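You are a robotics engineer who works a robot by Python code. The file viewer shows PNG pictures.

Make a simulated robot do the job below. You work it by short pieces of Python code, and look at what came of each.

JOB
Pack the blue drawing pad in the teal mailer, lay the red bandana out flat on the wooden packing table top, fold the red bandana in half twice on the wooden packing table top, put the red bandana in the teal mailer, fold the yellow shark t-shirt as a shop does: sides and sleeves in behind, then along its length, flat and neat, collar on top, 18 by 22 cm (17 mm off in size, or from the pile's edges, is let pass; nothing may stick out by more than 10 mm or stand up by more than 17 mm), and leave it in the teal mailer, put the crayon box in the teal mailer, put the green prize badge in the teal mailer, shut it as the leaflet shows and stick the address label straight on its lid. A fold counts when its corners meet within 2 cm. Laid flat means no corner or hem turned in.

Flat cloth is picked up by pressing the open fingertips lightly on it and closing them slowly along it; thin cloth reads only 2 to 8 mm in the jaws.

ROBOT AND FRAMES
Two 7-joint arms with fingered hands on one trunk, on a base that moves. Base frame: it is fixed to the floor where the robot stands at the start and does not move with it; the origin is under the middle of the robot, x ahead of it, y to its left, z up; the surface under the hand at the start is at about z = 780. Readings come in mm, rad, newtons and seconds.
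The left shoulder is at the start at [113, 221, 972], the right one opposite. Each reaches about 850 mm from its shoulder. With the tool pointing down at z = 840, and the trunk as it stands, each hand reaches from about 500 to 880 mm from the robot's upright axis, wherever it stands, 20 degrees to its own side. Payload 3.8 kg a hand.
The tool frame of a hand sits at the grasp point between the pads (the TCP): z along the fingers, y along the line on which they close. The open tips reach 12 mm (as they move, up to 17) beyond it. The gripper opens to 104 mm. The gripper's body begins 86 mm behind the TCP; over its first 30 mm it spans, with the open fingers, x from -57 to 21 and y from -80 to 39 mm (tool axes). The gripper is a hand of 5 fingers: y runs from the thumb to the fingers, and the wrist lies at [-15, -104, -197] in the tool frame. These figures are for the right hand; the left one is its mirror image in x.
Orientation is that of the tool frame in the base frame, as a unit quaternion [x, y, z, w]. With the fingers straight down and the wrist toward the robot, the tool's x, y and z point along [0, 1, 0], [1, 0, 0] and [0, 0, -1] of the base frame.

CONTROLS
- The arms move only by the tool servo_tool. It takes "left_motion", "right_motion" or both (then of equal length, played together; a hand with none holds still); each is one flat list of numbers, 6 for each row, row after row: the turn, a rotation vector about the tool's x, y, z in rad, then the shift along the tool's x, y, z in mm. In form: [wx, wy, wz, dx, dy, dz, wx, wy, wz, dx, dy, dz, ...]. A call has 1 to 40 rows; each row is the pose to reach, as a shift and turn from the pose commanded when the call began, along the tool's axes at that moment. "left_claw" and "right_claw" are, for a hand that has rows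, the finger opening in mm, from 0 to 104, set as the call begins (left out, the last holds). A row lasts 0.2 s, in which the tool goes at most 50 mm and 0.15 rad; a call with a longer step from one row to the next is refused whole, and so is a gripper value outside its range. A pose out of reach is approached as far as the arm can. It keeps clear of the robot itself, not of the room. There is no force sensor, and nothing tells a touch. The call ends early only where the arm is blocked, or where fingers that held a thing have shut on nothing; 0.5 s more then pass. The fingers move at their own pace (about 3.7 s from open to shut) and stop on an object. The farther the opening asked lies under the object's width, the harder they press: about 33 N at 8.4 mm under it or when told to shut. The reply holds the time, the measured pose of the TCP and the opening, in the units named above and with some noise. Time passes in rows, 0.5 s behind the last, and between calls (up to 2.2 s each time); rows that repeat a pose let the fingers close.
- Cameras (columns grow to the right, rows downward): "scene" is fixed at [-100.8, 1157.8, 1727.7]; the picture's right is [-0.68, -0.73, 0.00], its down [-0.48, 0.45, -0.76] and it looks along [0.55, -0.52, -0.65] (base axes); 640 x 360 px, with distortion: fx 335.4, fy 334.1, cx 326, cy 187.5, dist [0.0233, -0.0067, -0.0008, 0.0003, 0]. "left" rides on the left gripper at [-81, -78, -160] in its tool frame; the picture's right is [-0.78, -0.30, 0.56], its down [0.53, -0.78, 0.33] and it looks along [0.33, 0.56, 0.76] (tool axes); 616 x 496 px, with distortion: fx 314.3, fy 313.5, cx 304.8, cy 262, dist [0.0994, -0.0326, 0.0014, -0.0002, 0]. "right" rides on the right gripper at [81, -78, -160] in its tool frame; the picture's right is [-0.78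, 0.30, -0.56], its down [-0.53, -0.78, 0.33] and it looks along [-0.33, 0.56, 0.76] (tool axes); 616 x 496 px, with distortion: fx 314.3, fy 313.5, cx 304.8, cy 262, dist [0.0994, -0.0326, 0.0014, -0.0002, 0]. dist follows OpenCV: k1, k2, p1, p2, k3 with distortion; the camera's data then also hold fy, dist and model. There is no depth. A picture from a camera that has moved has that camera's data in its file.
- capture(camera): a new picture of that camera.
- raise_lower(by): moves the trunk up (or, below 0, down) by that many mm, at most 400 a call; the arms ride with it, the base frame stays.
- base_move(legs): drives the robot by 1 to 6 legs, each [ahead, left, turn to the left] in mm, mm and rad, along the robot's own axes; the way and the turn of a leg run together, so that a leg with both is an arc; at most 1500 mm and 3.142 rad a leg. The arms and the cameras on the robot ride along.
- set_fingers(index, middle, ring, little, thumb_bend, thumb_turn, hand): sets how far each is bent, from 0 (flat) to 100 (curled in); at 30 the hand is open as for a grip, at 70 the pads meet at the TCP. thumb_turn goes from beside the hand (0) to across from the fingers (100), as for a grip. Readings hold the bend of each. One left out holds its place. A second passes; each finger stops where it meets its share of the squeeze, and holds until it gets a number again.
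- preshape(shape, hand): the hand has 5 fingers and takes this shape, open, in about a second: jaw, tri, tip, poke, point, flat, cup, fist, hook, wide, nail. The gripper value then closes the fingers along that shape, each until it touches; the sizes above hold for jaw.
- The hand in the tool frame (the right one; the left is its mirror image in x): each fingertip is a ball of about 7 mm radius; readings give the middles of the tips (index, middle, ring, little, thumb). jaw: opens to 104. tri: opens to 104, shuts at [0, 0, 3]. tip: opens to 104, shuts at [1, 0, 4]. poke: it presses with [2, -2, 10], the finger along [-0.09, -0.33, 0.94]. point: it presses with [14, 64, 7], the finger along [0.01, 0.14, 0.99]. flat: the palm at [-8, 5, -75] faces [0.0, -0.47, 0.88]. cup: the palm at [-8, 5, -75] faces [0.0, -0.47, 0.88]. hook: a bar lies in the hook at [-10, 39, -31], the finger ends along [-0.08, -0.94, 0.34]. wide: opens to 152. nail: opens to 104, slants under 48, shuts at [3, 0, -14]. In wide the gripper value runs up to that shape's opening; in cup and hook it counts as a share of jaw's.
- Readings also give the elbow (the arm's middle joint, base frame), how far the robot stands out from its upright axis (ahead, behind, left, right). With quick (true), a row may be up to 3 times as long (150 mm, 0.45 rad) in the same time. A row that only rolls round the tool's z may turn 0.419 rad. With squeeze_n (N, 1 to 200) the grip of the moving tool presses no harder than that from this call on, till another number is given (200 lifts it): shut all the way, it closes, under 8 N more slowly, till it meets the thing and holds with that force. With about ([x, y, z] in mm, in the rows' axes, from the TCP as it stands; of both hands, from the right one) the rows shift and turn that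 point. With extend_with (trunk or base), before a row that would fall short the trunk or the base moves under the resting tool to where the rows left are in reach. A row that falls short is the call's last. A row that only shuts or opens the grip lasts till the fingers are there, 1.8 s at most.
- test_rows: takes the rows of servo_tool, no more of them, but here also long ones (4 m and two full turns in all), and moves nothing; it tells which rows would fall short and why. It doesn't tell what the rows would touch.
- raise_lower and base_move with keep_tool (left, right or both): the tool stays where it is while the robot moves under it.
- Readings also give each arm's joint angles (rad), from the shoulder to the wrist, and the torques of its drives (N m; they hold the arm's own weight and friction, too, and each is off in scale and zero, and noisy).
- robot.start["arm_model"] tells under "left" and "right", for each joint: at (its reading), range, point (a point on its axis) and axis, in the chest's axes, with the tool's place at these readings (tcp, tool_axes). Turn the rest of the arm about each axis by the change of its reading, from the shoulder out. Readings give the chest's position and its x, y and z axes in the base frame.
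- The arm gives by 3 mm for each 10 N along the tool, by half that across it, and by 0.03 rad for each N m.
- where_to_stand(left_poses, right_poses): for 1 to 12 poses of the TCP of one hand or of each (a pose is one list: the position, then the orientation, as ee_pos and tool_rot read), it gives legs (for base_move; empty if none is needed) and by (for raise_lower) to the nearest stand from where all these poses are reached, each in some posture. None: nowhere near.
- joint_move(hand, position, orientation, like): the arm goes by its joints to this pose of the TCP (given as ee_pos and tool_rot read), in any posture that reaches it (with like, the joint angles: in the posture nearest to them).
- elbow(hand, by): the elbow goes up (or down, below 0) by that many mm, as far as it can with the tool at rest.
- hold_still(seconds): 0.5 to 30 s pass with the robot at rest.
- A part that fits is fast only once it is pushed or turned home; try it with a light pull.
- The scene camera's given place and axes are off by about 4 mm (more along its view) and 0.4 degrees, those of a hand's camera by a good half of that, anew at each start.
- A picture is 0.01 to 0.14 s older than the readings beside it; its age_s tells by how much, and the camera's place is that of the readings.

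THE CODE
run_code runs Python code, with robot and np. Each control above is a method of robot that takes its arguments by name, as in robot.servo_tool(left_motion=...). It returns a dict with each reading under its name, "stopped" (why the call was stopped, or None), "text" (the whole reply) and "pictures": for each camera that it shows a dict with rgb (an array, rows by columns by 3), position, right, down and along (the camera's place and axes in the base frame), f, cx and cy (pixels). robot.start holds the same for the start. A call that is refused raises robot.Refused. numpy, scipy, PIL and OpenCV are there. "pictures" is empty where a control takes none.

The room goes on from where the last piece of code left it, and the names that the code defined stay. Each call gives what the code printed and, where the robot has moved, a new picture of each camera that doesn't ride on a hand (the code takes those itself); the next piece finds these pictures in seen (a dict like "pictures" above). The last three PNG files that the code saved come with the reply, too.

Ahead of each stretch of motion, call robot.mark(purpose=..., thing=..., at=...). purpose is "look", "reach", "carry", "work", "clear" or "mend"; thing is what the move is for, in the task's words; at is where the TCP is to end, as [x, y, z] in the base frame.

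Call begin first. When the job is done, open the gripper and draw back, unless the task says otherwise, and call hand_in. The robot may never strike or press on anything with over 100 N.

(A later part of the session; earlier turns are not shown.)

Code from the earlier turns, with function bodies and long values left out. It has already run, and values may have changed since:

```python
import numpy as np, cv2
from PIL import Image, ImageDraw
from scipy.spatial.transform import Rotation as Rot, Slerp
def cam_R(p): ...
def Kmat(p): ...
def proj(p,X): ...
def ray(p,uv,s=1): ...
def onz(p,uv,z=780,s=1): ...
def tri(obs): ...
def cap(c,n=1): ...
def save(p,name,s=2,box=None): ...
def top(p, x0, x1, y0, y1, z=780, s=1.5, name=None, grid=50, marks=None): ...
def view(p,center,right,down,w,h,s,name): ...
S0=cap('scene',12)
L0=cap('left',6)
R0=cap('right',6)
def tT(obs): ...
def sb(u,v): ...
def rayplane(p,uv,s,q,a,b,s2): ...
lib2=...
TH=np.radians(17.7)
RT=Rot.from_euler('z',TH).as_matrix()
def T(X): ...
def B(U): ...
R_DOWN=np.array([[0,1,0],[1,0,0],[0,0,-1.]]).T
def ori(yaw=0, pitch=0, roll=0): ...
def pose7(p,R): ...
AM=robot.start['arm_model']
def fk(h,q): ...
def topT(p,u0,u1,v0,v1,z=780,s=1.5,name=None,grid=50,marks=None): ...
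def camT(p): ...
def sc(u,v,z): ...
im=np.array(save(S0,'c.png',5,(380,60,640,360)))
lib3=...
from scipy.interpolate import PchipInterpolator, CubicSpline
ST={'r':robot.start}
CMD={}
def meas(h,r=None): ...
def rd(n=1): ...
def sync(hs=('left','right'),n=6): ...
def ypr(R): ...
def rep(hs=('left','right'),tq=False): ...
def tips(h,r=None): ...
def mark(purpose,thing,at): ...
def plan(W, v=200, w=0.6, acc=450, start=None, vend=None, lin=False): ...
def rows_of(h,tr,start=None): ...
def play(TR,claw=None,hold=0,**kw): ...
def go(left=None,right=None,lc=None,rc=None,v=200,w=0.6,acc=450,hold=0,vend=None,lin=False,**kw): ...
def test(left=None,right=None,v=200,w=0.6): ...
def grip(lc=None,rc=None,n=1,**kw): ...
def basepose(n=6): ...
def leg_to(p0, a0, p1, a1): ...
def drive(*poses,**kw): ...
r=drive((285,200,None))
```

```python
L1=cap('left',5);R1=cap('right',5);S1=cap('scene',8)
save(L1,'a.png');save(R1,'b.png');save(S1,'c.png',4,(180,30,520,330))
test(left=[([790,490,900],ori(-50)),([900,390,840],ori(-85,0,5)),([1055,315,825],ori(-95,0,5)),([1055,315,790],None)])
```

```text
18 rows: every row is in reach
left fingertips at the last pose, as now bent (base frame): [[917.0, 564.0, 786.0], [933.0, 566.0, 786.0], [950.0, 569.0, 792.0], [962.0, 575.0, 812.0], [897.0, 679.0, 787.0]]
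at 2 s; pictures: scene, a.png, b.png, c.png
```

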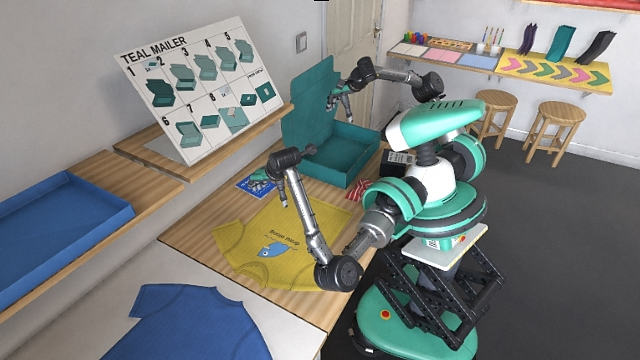

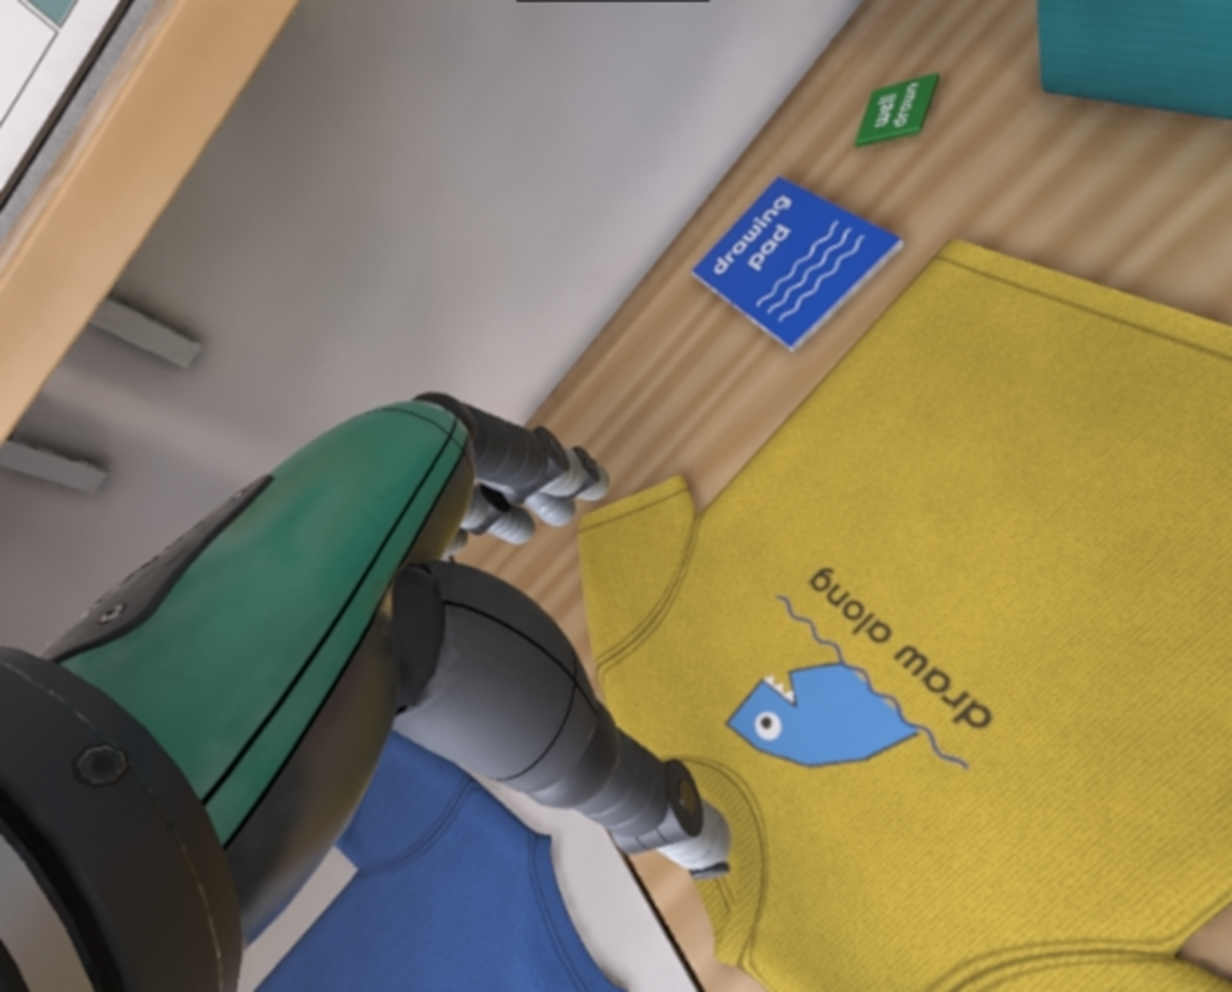

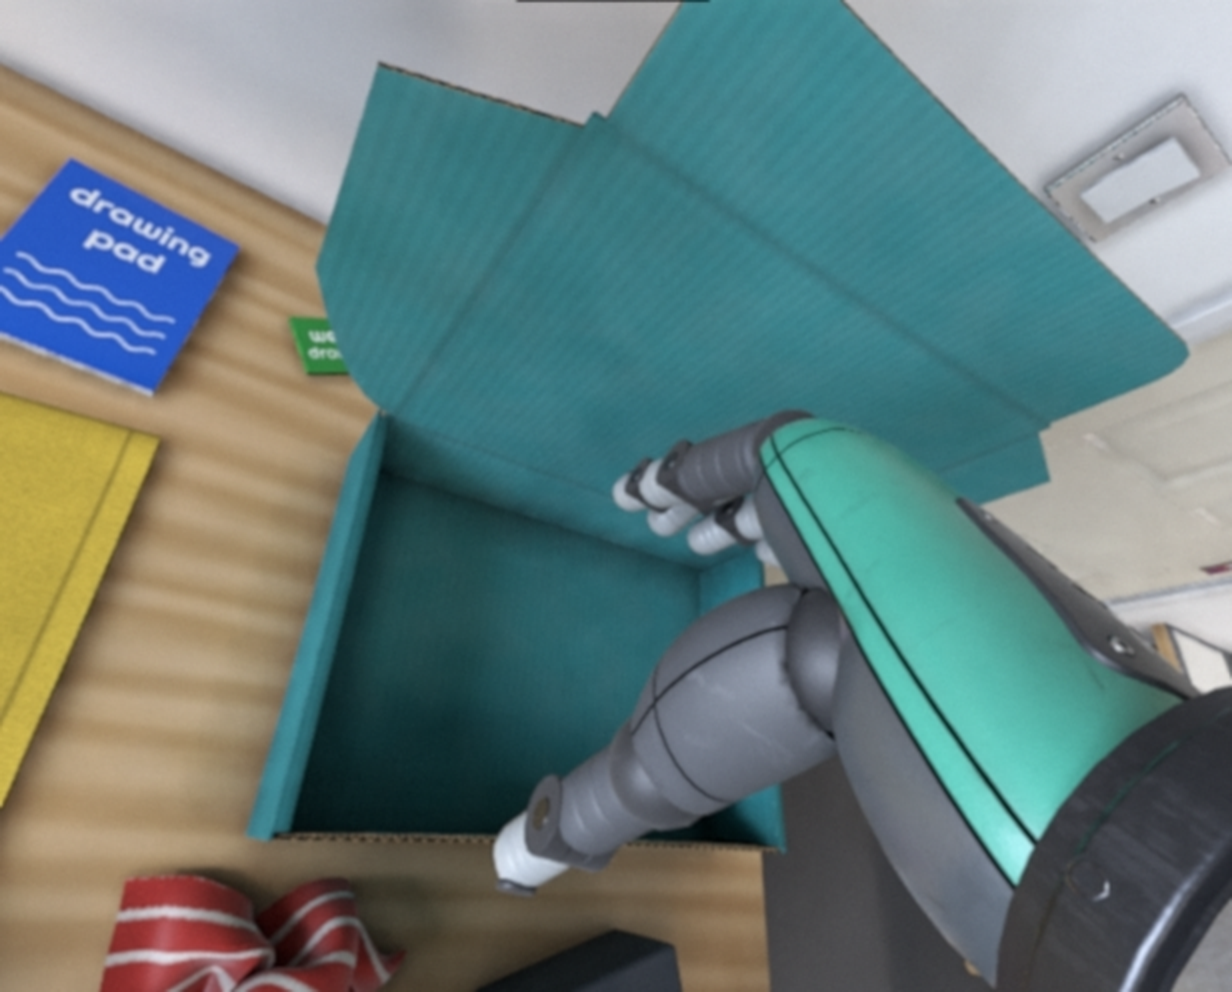

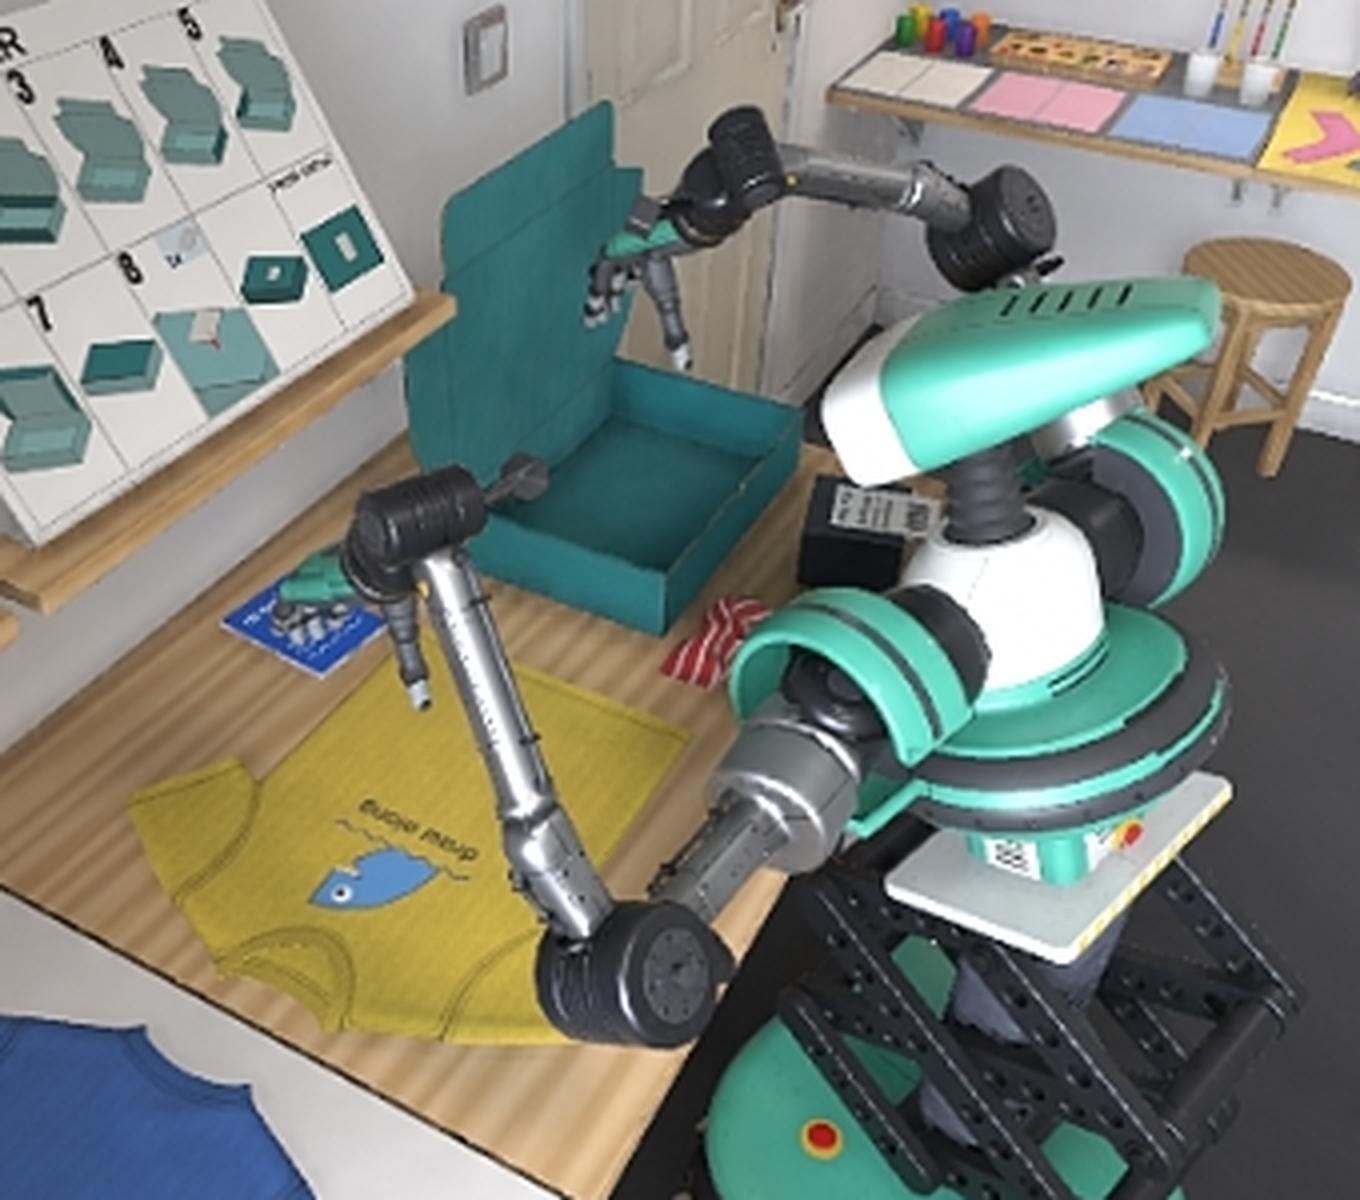

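```python
print('pad BL',tT([(L1,(693,272),2),(R1,(72,158),2),(L0,(449,326),2)]))
print('pad BR',tT([(L1,(779,176),2),(R1,(240,246),2),(L0,(505,263),2)]))
print('pad FR',tT([(L1,(902,240),2),(R1,(154,390),2),(L0,(553,316),2)]))
print('pad FL',tT([(L1,(793,346),2),(L0,(490,386),2)]))
print('shirt hem far',tT([(L1,(953,238),2),(R1,(160,438),2),(L0,(577,323),2)]))
print('mailer FL',tT([(R1,(250,836),2),(L0,(779,240),2),(R0,(3,240),2)]))
print('mailer FR',tT([(R1,(787,851),2),(R0,(596,464),2)]))
print('mailer BL',tT([(R1,(379,411),2),(L0,(588,158),2)]))
print('lid TR',tT([(R1,(1050,426),2),sb(682,183)]))
print('lid TL',tT([(R1,(605,117),2),sb(430,358)]))
print('flap R top',tT([(R1,(1050,481),2),sb(724,193)]))
print('front flap R',tT([(R1,(1188,352),2),sb(672,88)]))
print('shelf',T(rayplane(S0,(880,325),3,L1,(0,432),(298,0),2)),T(rayplane(S0,(574,548),3,L1,(0,432),(298,0),2)))
# shelf lower edge from the two left views
n0=np.cross(ray(L0,(0,222),2),ray(L0,(143,0),2));n1=np.cross(ray(L1,(0,432),2),ray(L1,(298,0),2))
for v in [300,500]:
    print(np.linalg.solve([T(n0),T(n1),[0,1,0]],[n0@L0['position'],n1@L1['position'],v]))
a=topT(L1,960,1170,130,400,z=785,s=4,name='a.png',grid=20);b=topT(R1,960,1170,130,400,z=785,s=4,name='b.png',grid=20)
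save(R1,'c.png',8,(0,130,190,230))
```

```text
pad BL (array([1138.2,  363.6,  789.3]), [2.4, 5.8, 3.6])
pad BR (array([1129.7,  260.2,  786.8]), [2.2, 5.4, 4.1])
pad FR (array([983. , 274.6, 787.7]), [1.5, 5.4, 4.0])
pad FL (array([994.5, 374.3, 785. ]), [0.2, 0.2])
shirt hem far (array([951.5, 262.6, 783.6]), [2.8, 5.2, 4.2])
mailer FL (array([716.3, 151.5, 867.8]), [9.8, 7.9, 3.0])
mailer FR (array([ 716.9, -223.7,  868.4]), [1.1, 1.1])
mailer BL (array([982.3, 147.3, 862.4]), [4.3, 4.3])
lid TR (array([ 959.6, -187.2, 1134.7]), [1.0, 1.0])
lid TL (array([ 970.9,  136.1, 1130.5]), [1.4, 1.4])
flap R top (array([ 968.2, -274.2, 1095.4]), [1.1, 1.1])
front flap R (array([ 974.1, -195.6, 1199.8]), [1.4, 1.4])
shelf [ 891.9  239.3 1158.6] [ 891.1  719.8 1163.7]
[ 893.5  300.  1158.9]
[ 897.3  500.  1160.3]
at 2 s; pictures: a.png, b.png, c.png
```

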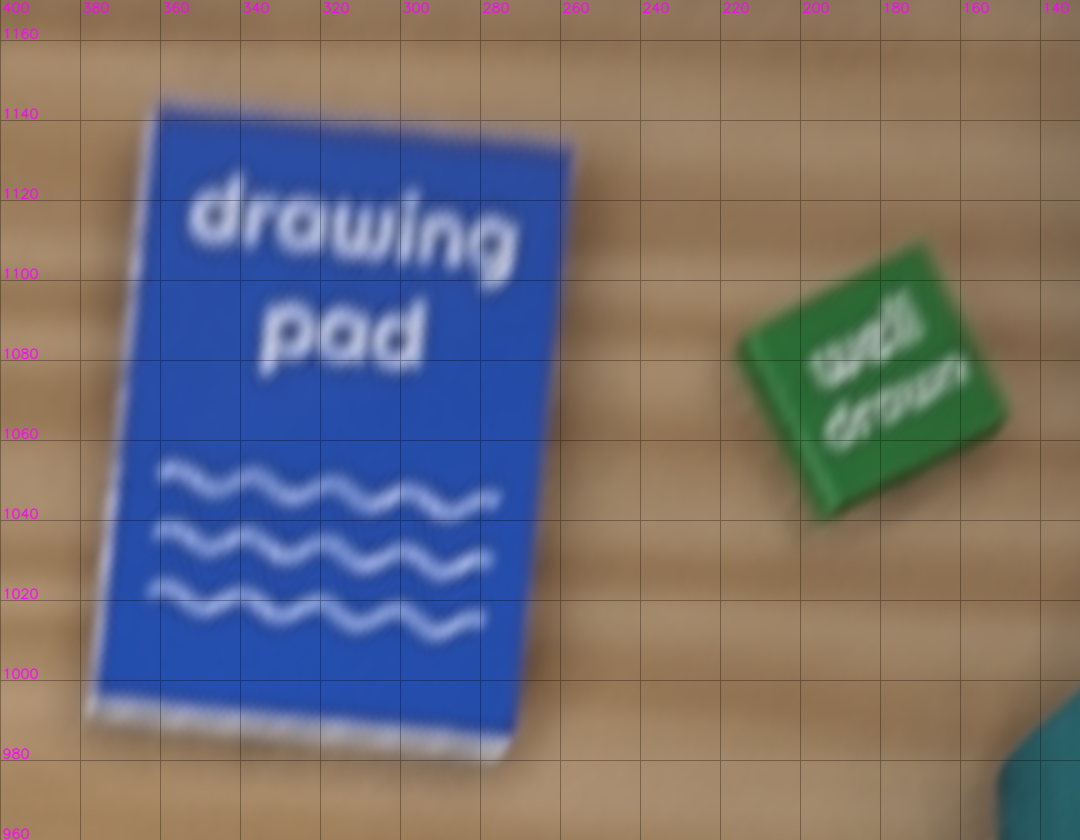

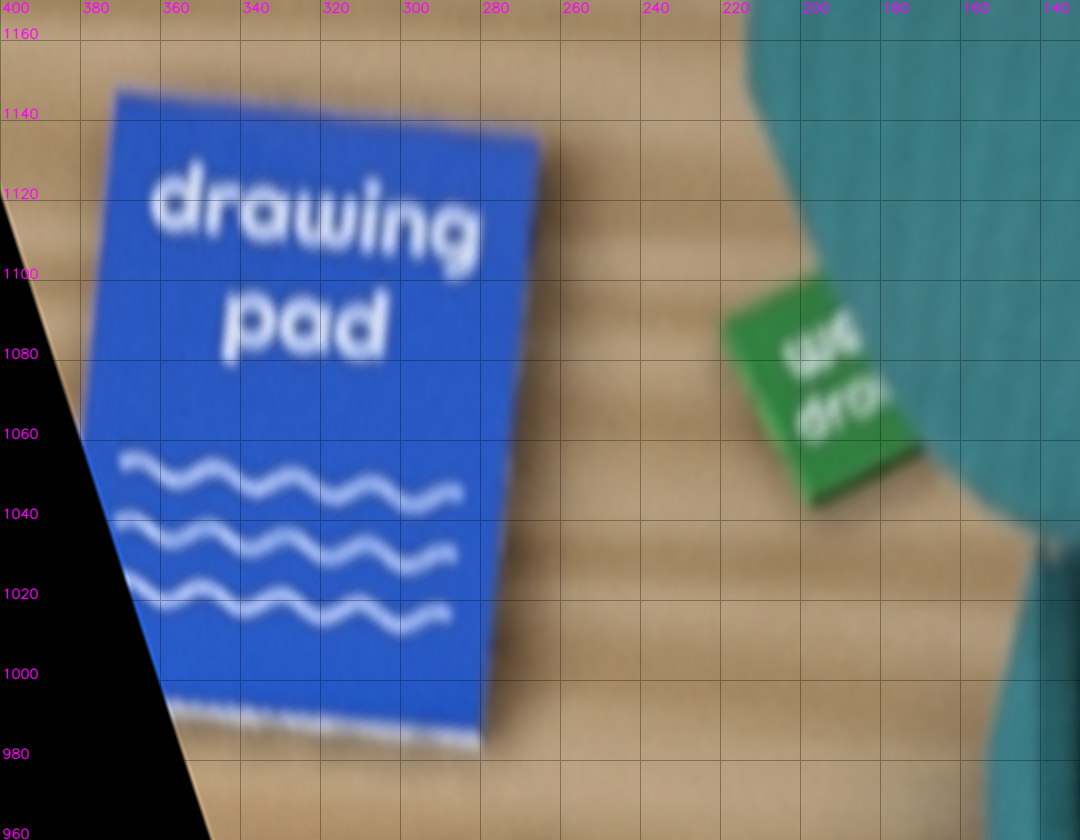

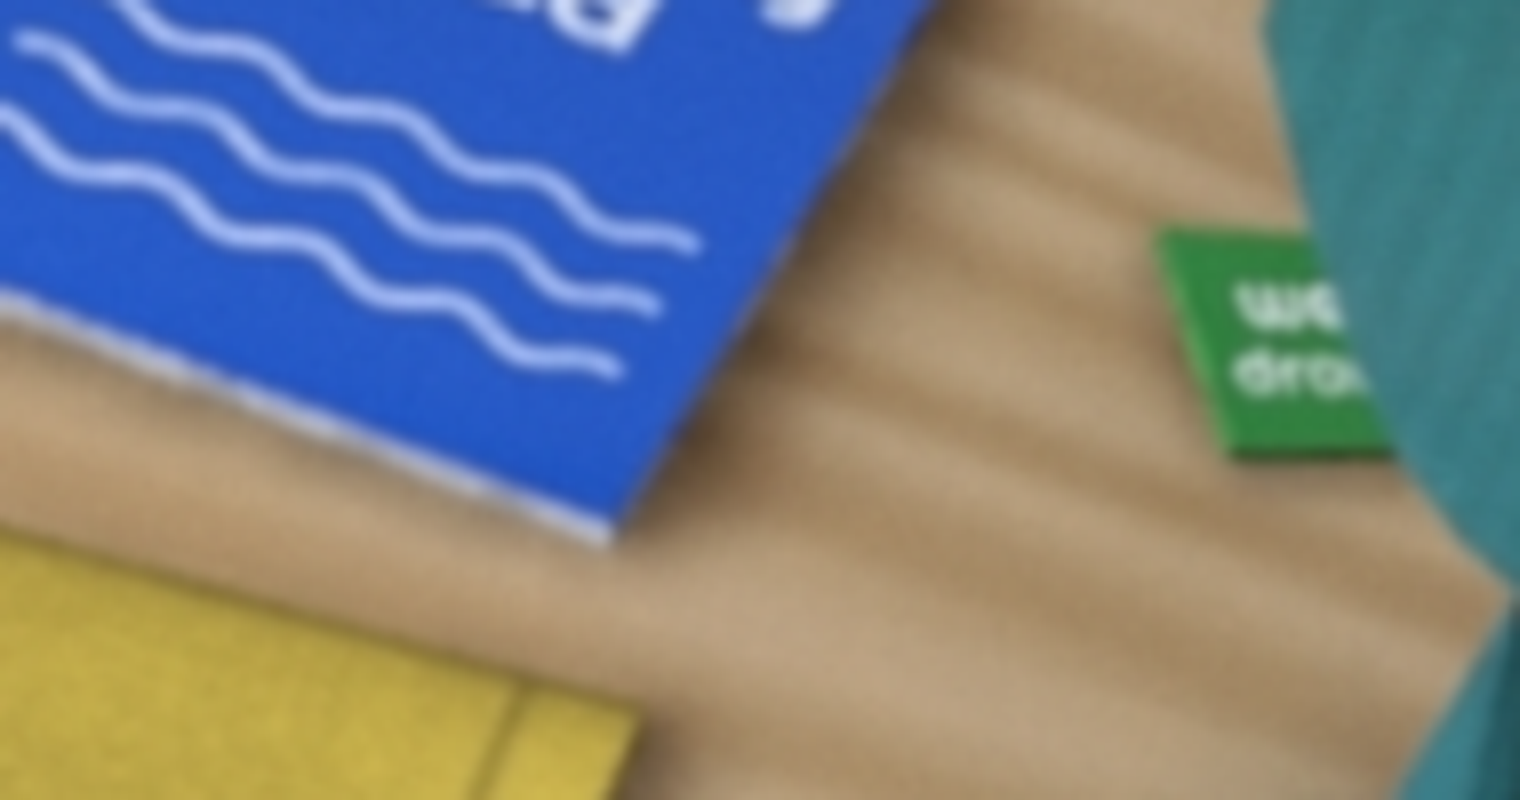

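```python
mark('reach','blue drawing pad',[1058,317,822])
ST['r']=robot.preshape(shape='wide',hand='left')
print(ST['r']['left_fingertips'],ST['r']['left_finger_gap'])
go(left=[([790,490,905],ori(-48)),([900,390,838],ori(-85,0,4)),([1058,317,822],ori(-95.5,0,4))],
   right=[([735,70,1109],ori(-17)),([680,10,1109],ori(-17)),([625,-40,1109],ori(-17))],lc=126)
rep(tq=True);print(tips('left'),ST['r']['left_fingertips'])
L2=cap('left',5);S2=cap('scene',8)
save(L2,'a.png');save(S2,'c.png',6,(180,100,380,260))
```

```text
[[-6.4, 81.7, -13.7], [10.8, 82.2, -11.2], [27.5, 78.9, -12.4], [45.1, 74.6, -33.8], [1.0, -83.1, -14.0]] 149.8
t=7.2 stop=None base [281.7 201.1] -17.7 chest z 985.9
  left [1058.7  317.6  820.4] err [ 0.7  0.6 -1.6] ypr [-95.5   0.    3.7] dR 0.3 gap 125.7 elbow [ 743.2  447.2 1004.1]
     q [-1.03, 2.5, 1.28, 0.52, 2.44, -1.5, -1.54] tq [18.4, 0.12, 3.76, -1.21, 0.68, 0.2, 0.06] bend [24.0, 24.0, 23.0, 16.0, 0.0, 100.0]
  right [ 625.7  -39.4 1109.3] err [0.7 0.6 0.3] ypr [-17.2  -0.2   0.1] dR 0.3 gap 103.7 elbow [ 407.9 -277.2 1131. ]
     q [2.72, 0.83, -1.23, 1.99, -1.3, 1.92, -1.92] tq [7.72, -2.63, 4.5, -3.79, -0.65, -0.09, 0.11] bend [30.0, 30.0, 30.0, 30.0, 30.0, 97.0]
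[[1046.6  249.6  823.3]
 [1062.8  246.9  823.1]
 [1079.4  243.6  827.7]
 [1093.7  247.1  848.5]
 [1065.9  386.7  825.2]] [[-5.3, 68.8, -3.2], [11.1, 69.9, -1.9], [28.2, 71.6, -5.4], [43.4, 66.8, -25.3], [0.9, -69.5, -4.8]]
at 7 s; pictures: scene, a.png, c.png
```

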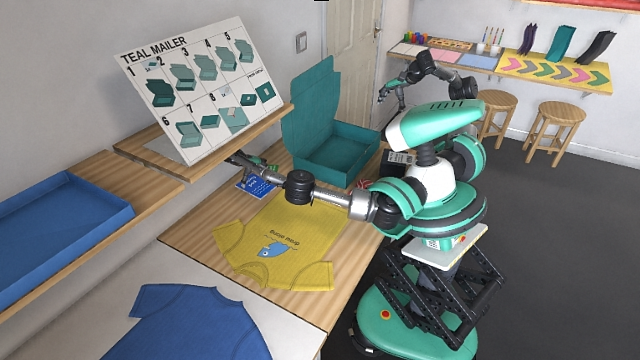

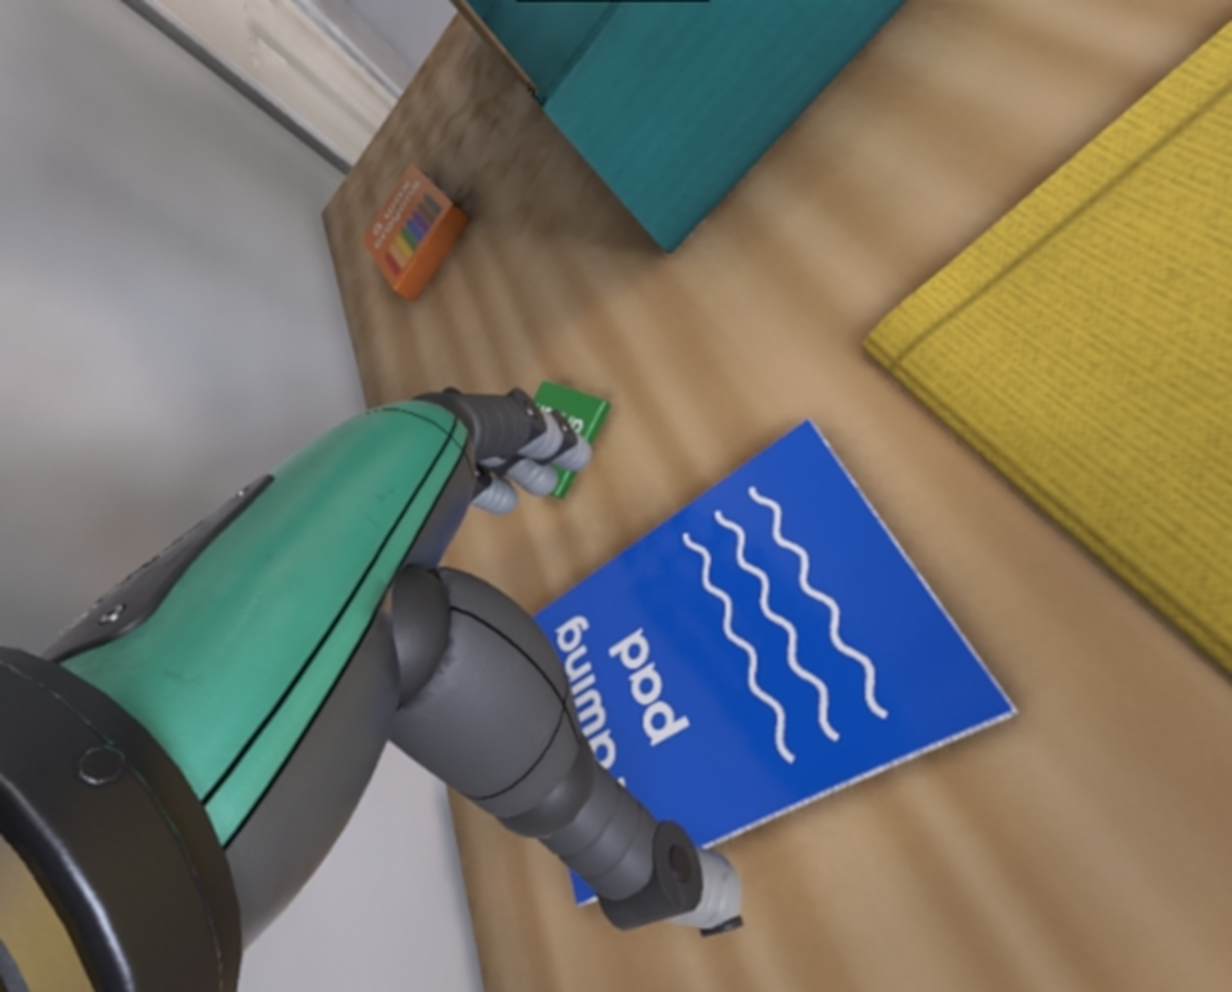

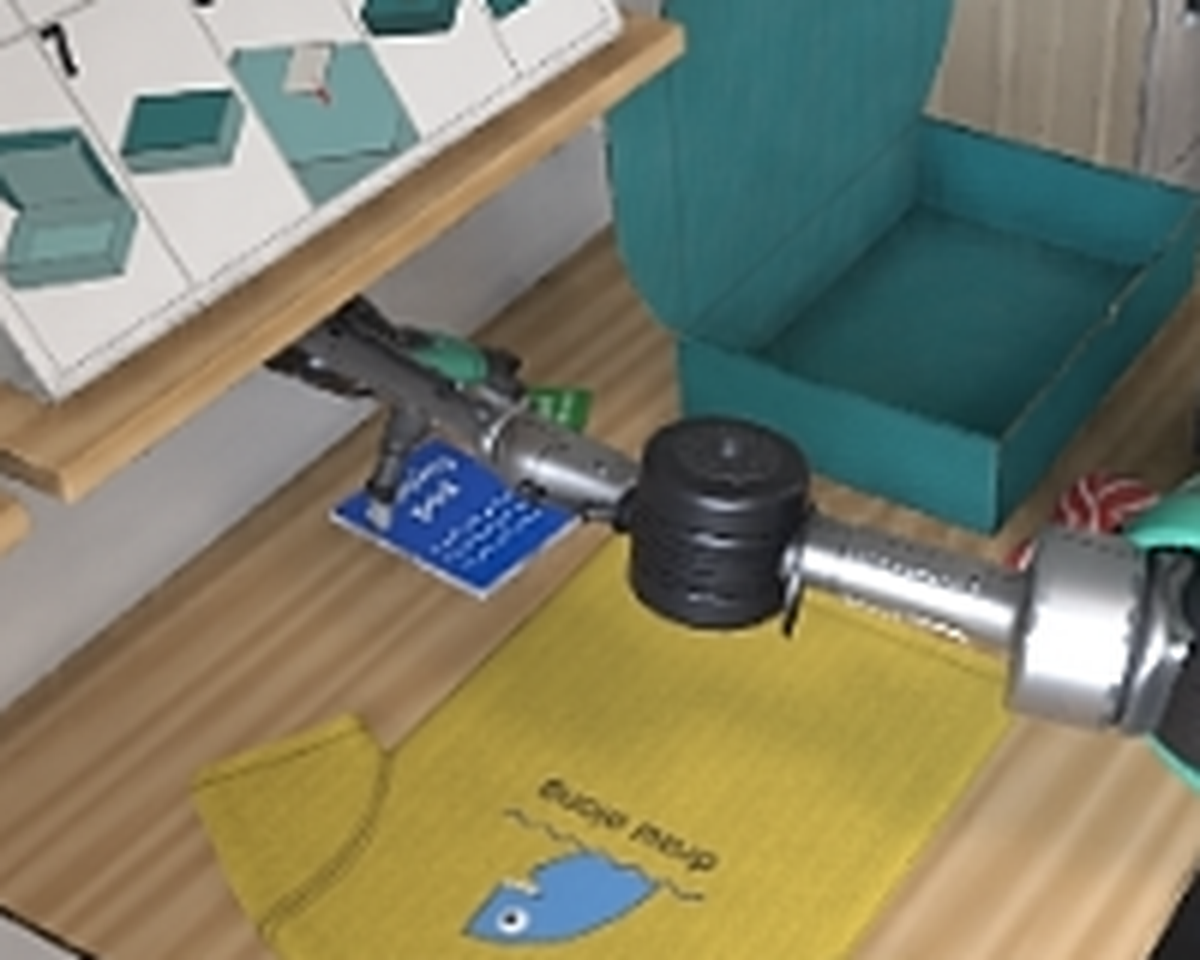

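```python
for z in [783,787,791]:
    c=[T(onz(L2,uv,z,2)) for uv in [(808,419),(1013,710),(578,903)]]
    print(z,c,np.linalg.norm(c[0]-c[1]),np.linalg.norm(c[2]-c[1]),(c[0]+c[2])/2)
print('hem',tT([(L1,(953,238),2),(L2,(863,345),2)]),'padFR',tT([(L1,(902,240),2),(L2,(808,419),2)]),'padFL',tT([(L1,(793,346),2),(L2,(1013,710),2)]))
print('mailer BL bottom',T(onz(L2,(670,253),780,2)),'table corner',T(onz(L2,(322,215),780,2)))
topT(L2,940,1220,-150,420,z=797,s=2.5,name='a.png',grid=20)
save(L2,'b.png',8,(160,60,260,165))
```

```text
783 [array([976.4, 273.1, 783. ]), array([987.1, 377.6, 783. ]), array([1134. ,  362.3,  783. ])] 105.0062028191376 147.69659484207753 [1055.2  317.7  783. ]
787 [array([976.4, 275.8, 787. ]), array([986.8, 378.1, 787. ]), array([1130.7,  363.2,  787. ])] 102.80827078733974 144.6050910253938 [1053.5  319.5  787. ]
791 [array([976.4, 278.6, 791. ]), array([986.6, 378.7, 791. ]), array([1127.4,  364.1,  791. ])] 100.61033875554207 141.51358720870974 [1051.9  321.3  791. ]
hem (array([949.1, 263.7, 786.3]), [2.5, 2.5]) padFR (array([976.6, 278.5, 793.2]), [1.4, 1.4]) padFL (array([986.2, 378.5, 795.7]), [0.8, 0.8])
mailer BL bottom [973.8 151.9 780. ] table corner [1178.2 -250.5  780. ]
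at 7 s; pictures: a.png, b.png
```

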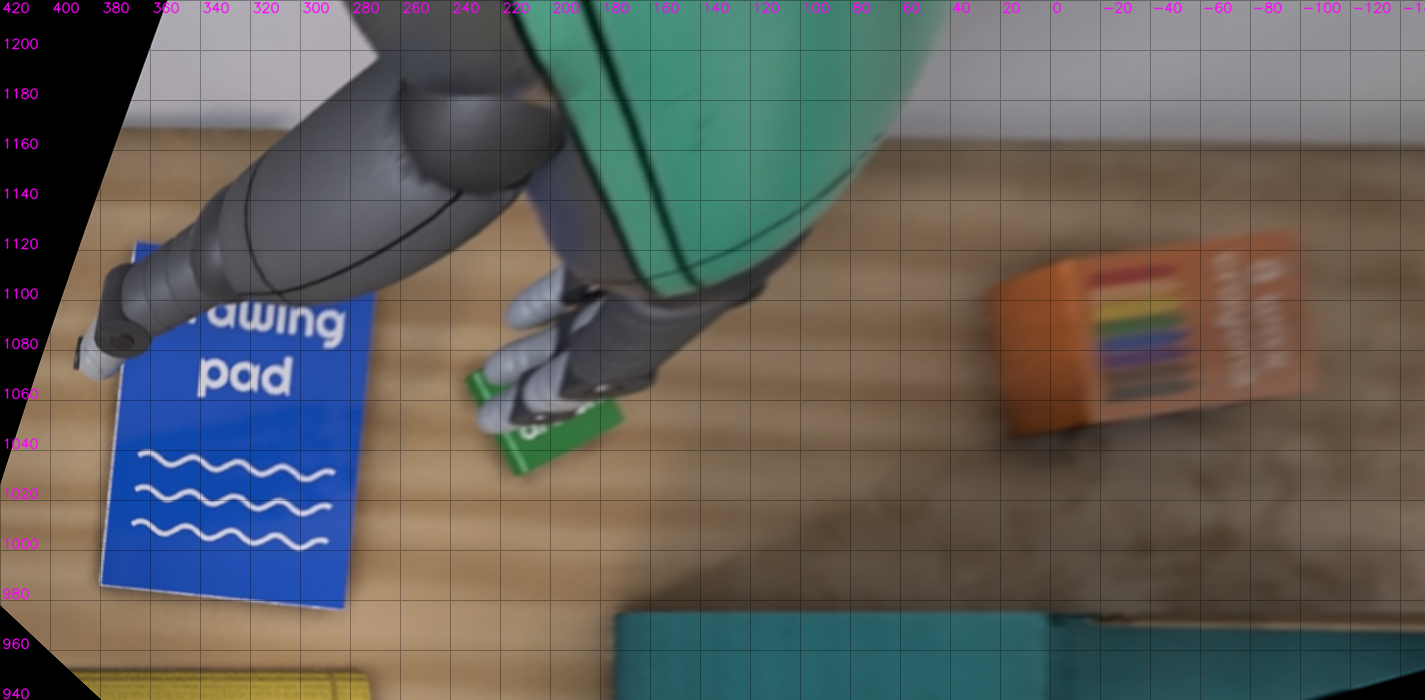

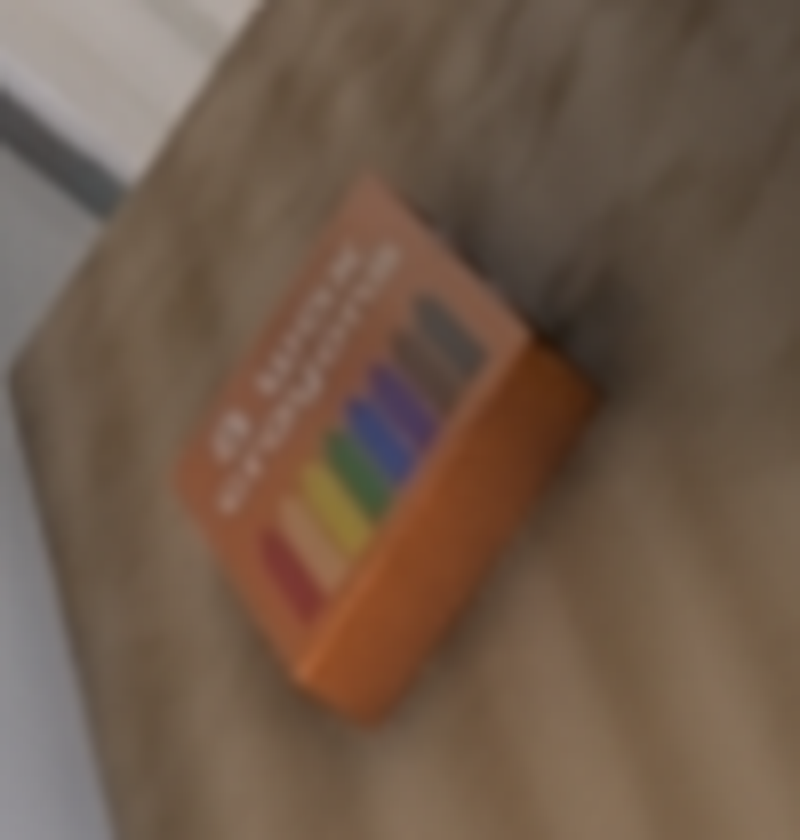

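```python
lib4=r'''
def jac(h,r=None):
    r=r or ST['r'];p,R,pts,axs=fk(h,r[h+'_joint angles'])
    C=RT.T@np.array(r['chest axes']).T
    return np.vstack([(C@np.cross(axs,p-pts).T)/1000,C@axs.T])
def dF(h,r0,r1=None):
    # force of the surroundings on the tool (table axes), from the change of the torques
    r1=r1 or ST['r'];J=jac(h,r1)[:3]
    dt=np.array(r1[h+'_joint torques'])-r0[h+'_joint torques']
    return -np.linalg.solve(J@J.T+1e-3*np.eye(3),J@dt)
'''
open('lib4.py','w').write(lib4); exec(lib4)
r0=ST['r']
mark('reach','blue drawing pad',[1052,318,786])
go(left=[([1052,318,805],None),([1052,318,787],None)],lc=115,v=60)
rep(['left'],True);print(tips('left'),dF('left',r0))
L3=cap('left',3);save(L3,'a.png')
```

```text
t=8.4 stop=None base [281.7 201.1] -17.7 chest z 986.0
  left [1052.8  318.3  785.4] err [ 0.8  0.3 -1.6] ypr [-95.5   0.    3.7] dR 0.3 gap 115.4 elbow [738.7 466.5 993. ]
     q [-1.07, 2.43, 1.28, 0.65, 2.44, -1.4, -1.54] tq [16.95, -0.46, 4.65, -1.14, 0.76, 0.22, -0.03] bend [27.0, 27.0, 27.0, 24.0, 14.0, 97.0]
[[1040.5  256.   785.1]
 [1057.5  254.1  786.6]
 [1073.2  250.9  790. ]
 [1088.   252.7  811.9]
 [1059.2  382.9  787.4]] [ 0.  -0.1  1.3]
at 8 s; pictures: scene, a.png
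```

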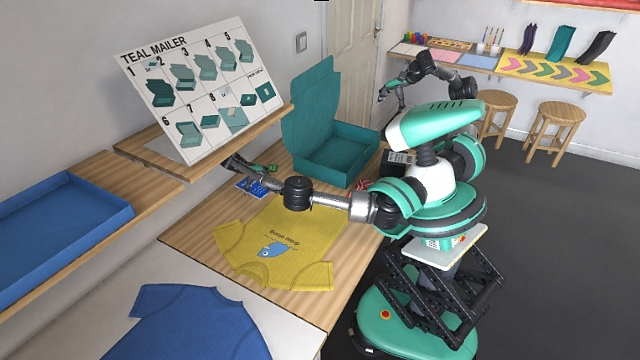

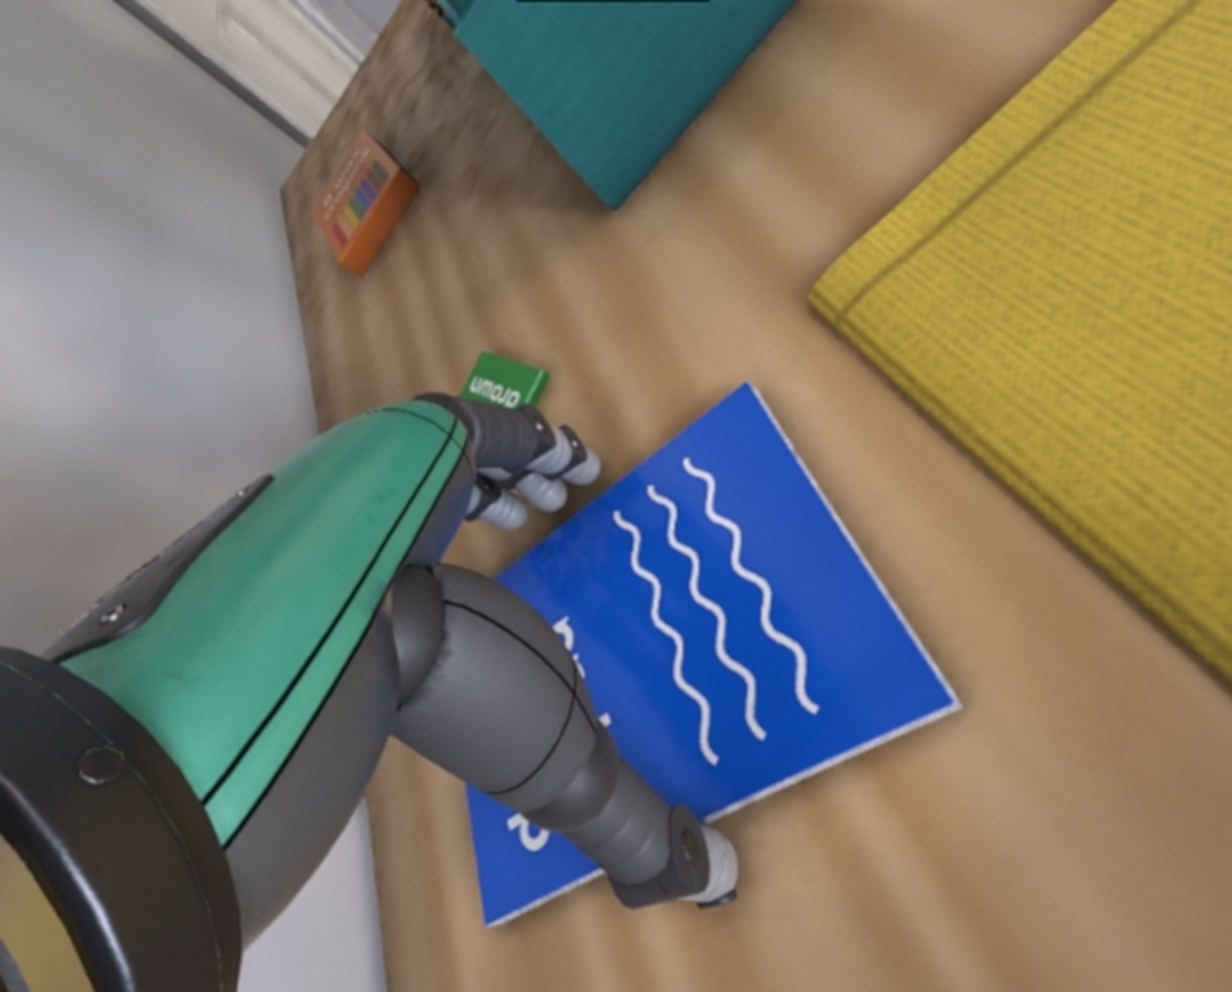

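```python
for z in [780,783,786]:
    c=[T(onz(L3,uv,z,2)) for uv in [(748,382),(958,705),(487,922)]]
    print(z,c,np.linalg.norm(c[0]-c[1]),np.linalg.norm(c[2]-c[1]),(c[0]+c[2])/2)
r1=ST['r']
mark('reach','blue drawing pad',[1052,318,786])
go(left=[([1052,318,786],None)],lc=94,hold=3,squeeze_n=12)
rep(['left'],True);print(tips('left'),dF('left',r1))
L4=cap('left',3);save(L4,'a.png')
```

```text
780 [array([976.2, 270.5, 780. ]), array([987. , 377.2, 780. ]), array([1137. ,  360.5,  780. ])] 107.24692637339918 150.93754416299868 [1056.6  315.5  780. ]
783 [array([976., 273., 783.]), array([986.6, 377.7, 783. ]), array([1133.8,  361.3,  783. ])] 105.22721024583988 148.09502920701013 [1054.9  317.2  783. ]
786 [array([975.9, 275.5, 786. ]), array([986.3, 378.2, 786. ]), array([1130.7,  362.2,  786. ])] 103.20749411828051 145.25251425102135 [1053.3  318.8  786. ]
t=9.7 stop=None base [281.7 201.1] -17.7 chest z 986.1
  left [1052.6  317.2  787.8] err [ 0.6 -0.8  1.8] ypr [-95.5   0.2   3.9] dR 0.2 gap 99.3 elbow [738.4 465.5 994. ]
     q [-1.07, 2.43, 1.28, 0.64, 2.44, -1.4, -1.54] tq [15.08, -0.2, 2.78, -1.24, -0.02, 0.14, 0.02] bend [31.0, 33.0, 35.0, 38.0, 24.0, 97.0]
[[1042.   262.   783.5]
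 [1058.9  259.9  785.1]
 [1073.8  261.5  790. ]
 [1088.4  264.6  805.8]
 [1058.6  377.8  787.1]] [-0.6 -0.2  4. ]
at 10 s; pictures: scene, a.png
```

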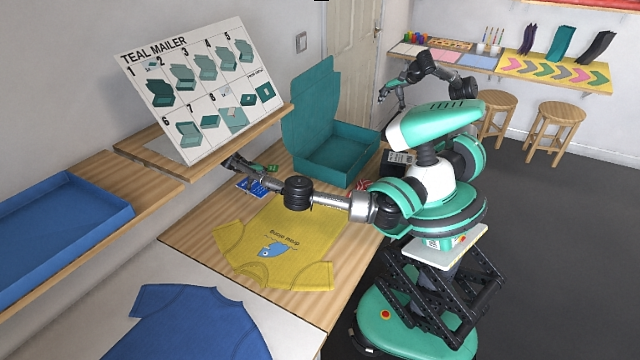

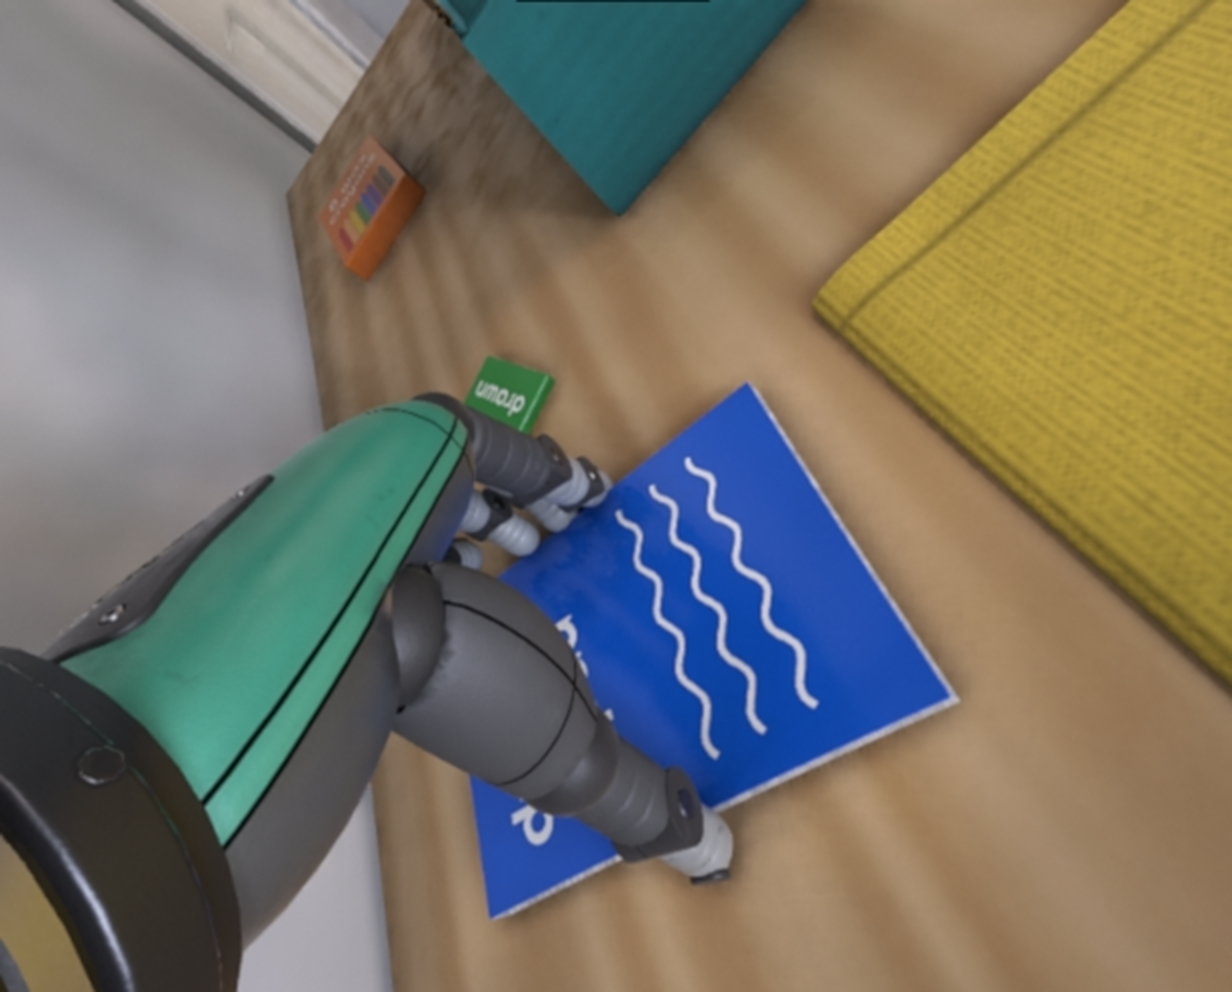

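```python
mark('carry','blue drawing pad',[1045,320,806])
go(left=[([1052,318,796],None),([1045,320,806],None)],v=40)
rep(['left'],True);print(tips('left'),dF('left',r1))
L5=cap('left',3);save(L5,'a.png')
```

```text
!! stopped in row 4 (left hand): the held thing left the tool; the commanded pose is now the measured one [] clock: 10.9
left_ee_pos: [898.4, 623.5, 804.4]
left_tool_rot: [0.994, 0.106, 0.033, -0.004]
left_finger_gap: 94.4
left_shape: wide
left_bend: [34.0, 34.0, 34.0, 34.0, 34.0, 98.0]
left_fingertips: [[-6.2, 50.6, 5.2], [11.7, 53.3, 4.4], [26.6, 53.4, -0.2], [43.3, 53.2, -17.6], [0.0, -54.3, 3.3]]
left_joint angles: [-1.021, 2.381, 1.274, 0.731, 2.421, -1.403, -1.494]
left_joint torques: [17.17, 0.98, 5.06, -1.61, 0.8, 0.08, 0.01]
left_elbow: [552.0, 680.0, 1002.9]
right_ee_pos: [608.0, 153.0, 1109.
t=10.9 stop=stopped in row 4 (left hand): the held thing left the tool; the commanded pose is now the measured one base [281.7 201.1] -17.7 chest z 985.9
  left [1045.4  320.8  804.4] err [0. 0. 0.] ypr [-95.5  -0.1   3.8] dR 0.0 gap 94.4 elbow [ 732.6  480.  1002.9]
     q [-1.02, 2.38, 1.27, 0.73, 2.42, -1.4, -1.49] tq [17.17, 0.98, 5.06, -1.61, 0.8, 0.08, 0.01] bend [34.0, 34.0, 34.0, 34.0, 34.0, 98.0]
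[[1034.8  271.   798.8]
 [1052.2  266.6  800.7]
 [1066.7  265.1  806.3]
 [1082.2  263.8  824.8]
 [1050.9  374.9  801.2]] [-1.4  1.8  0.1]
at 11 s; pictures: scene, a.png
```

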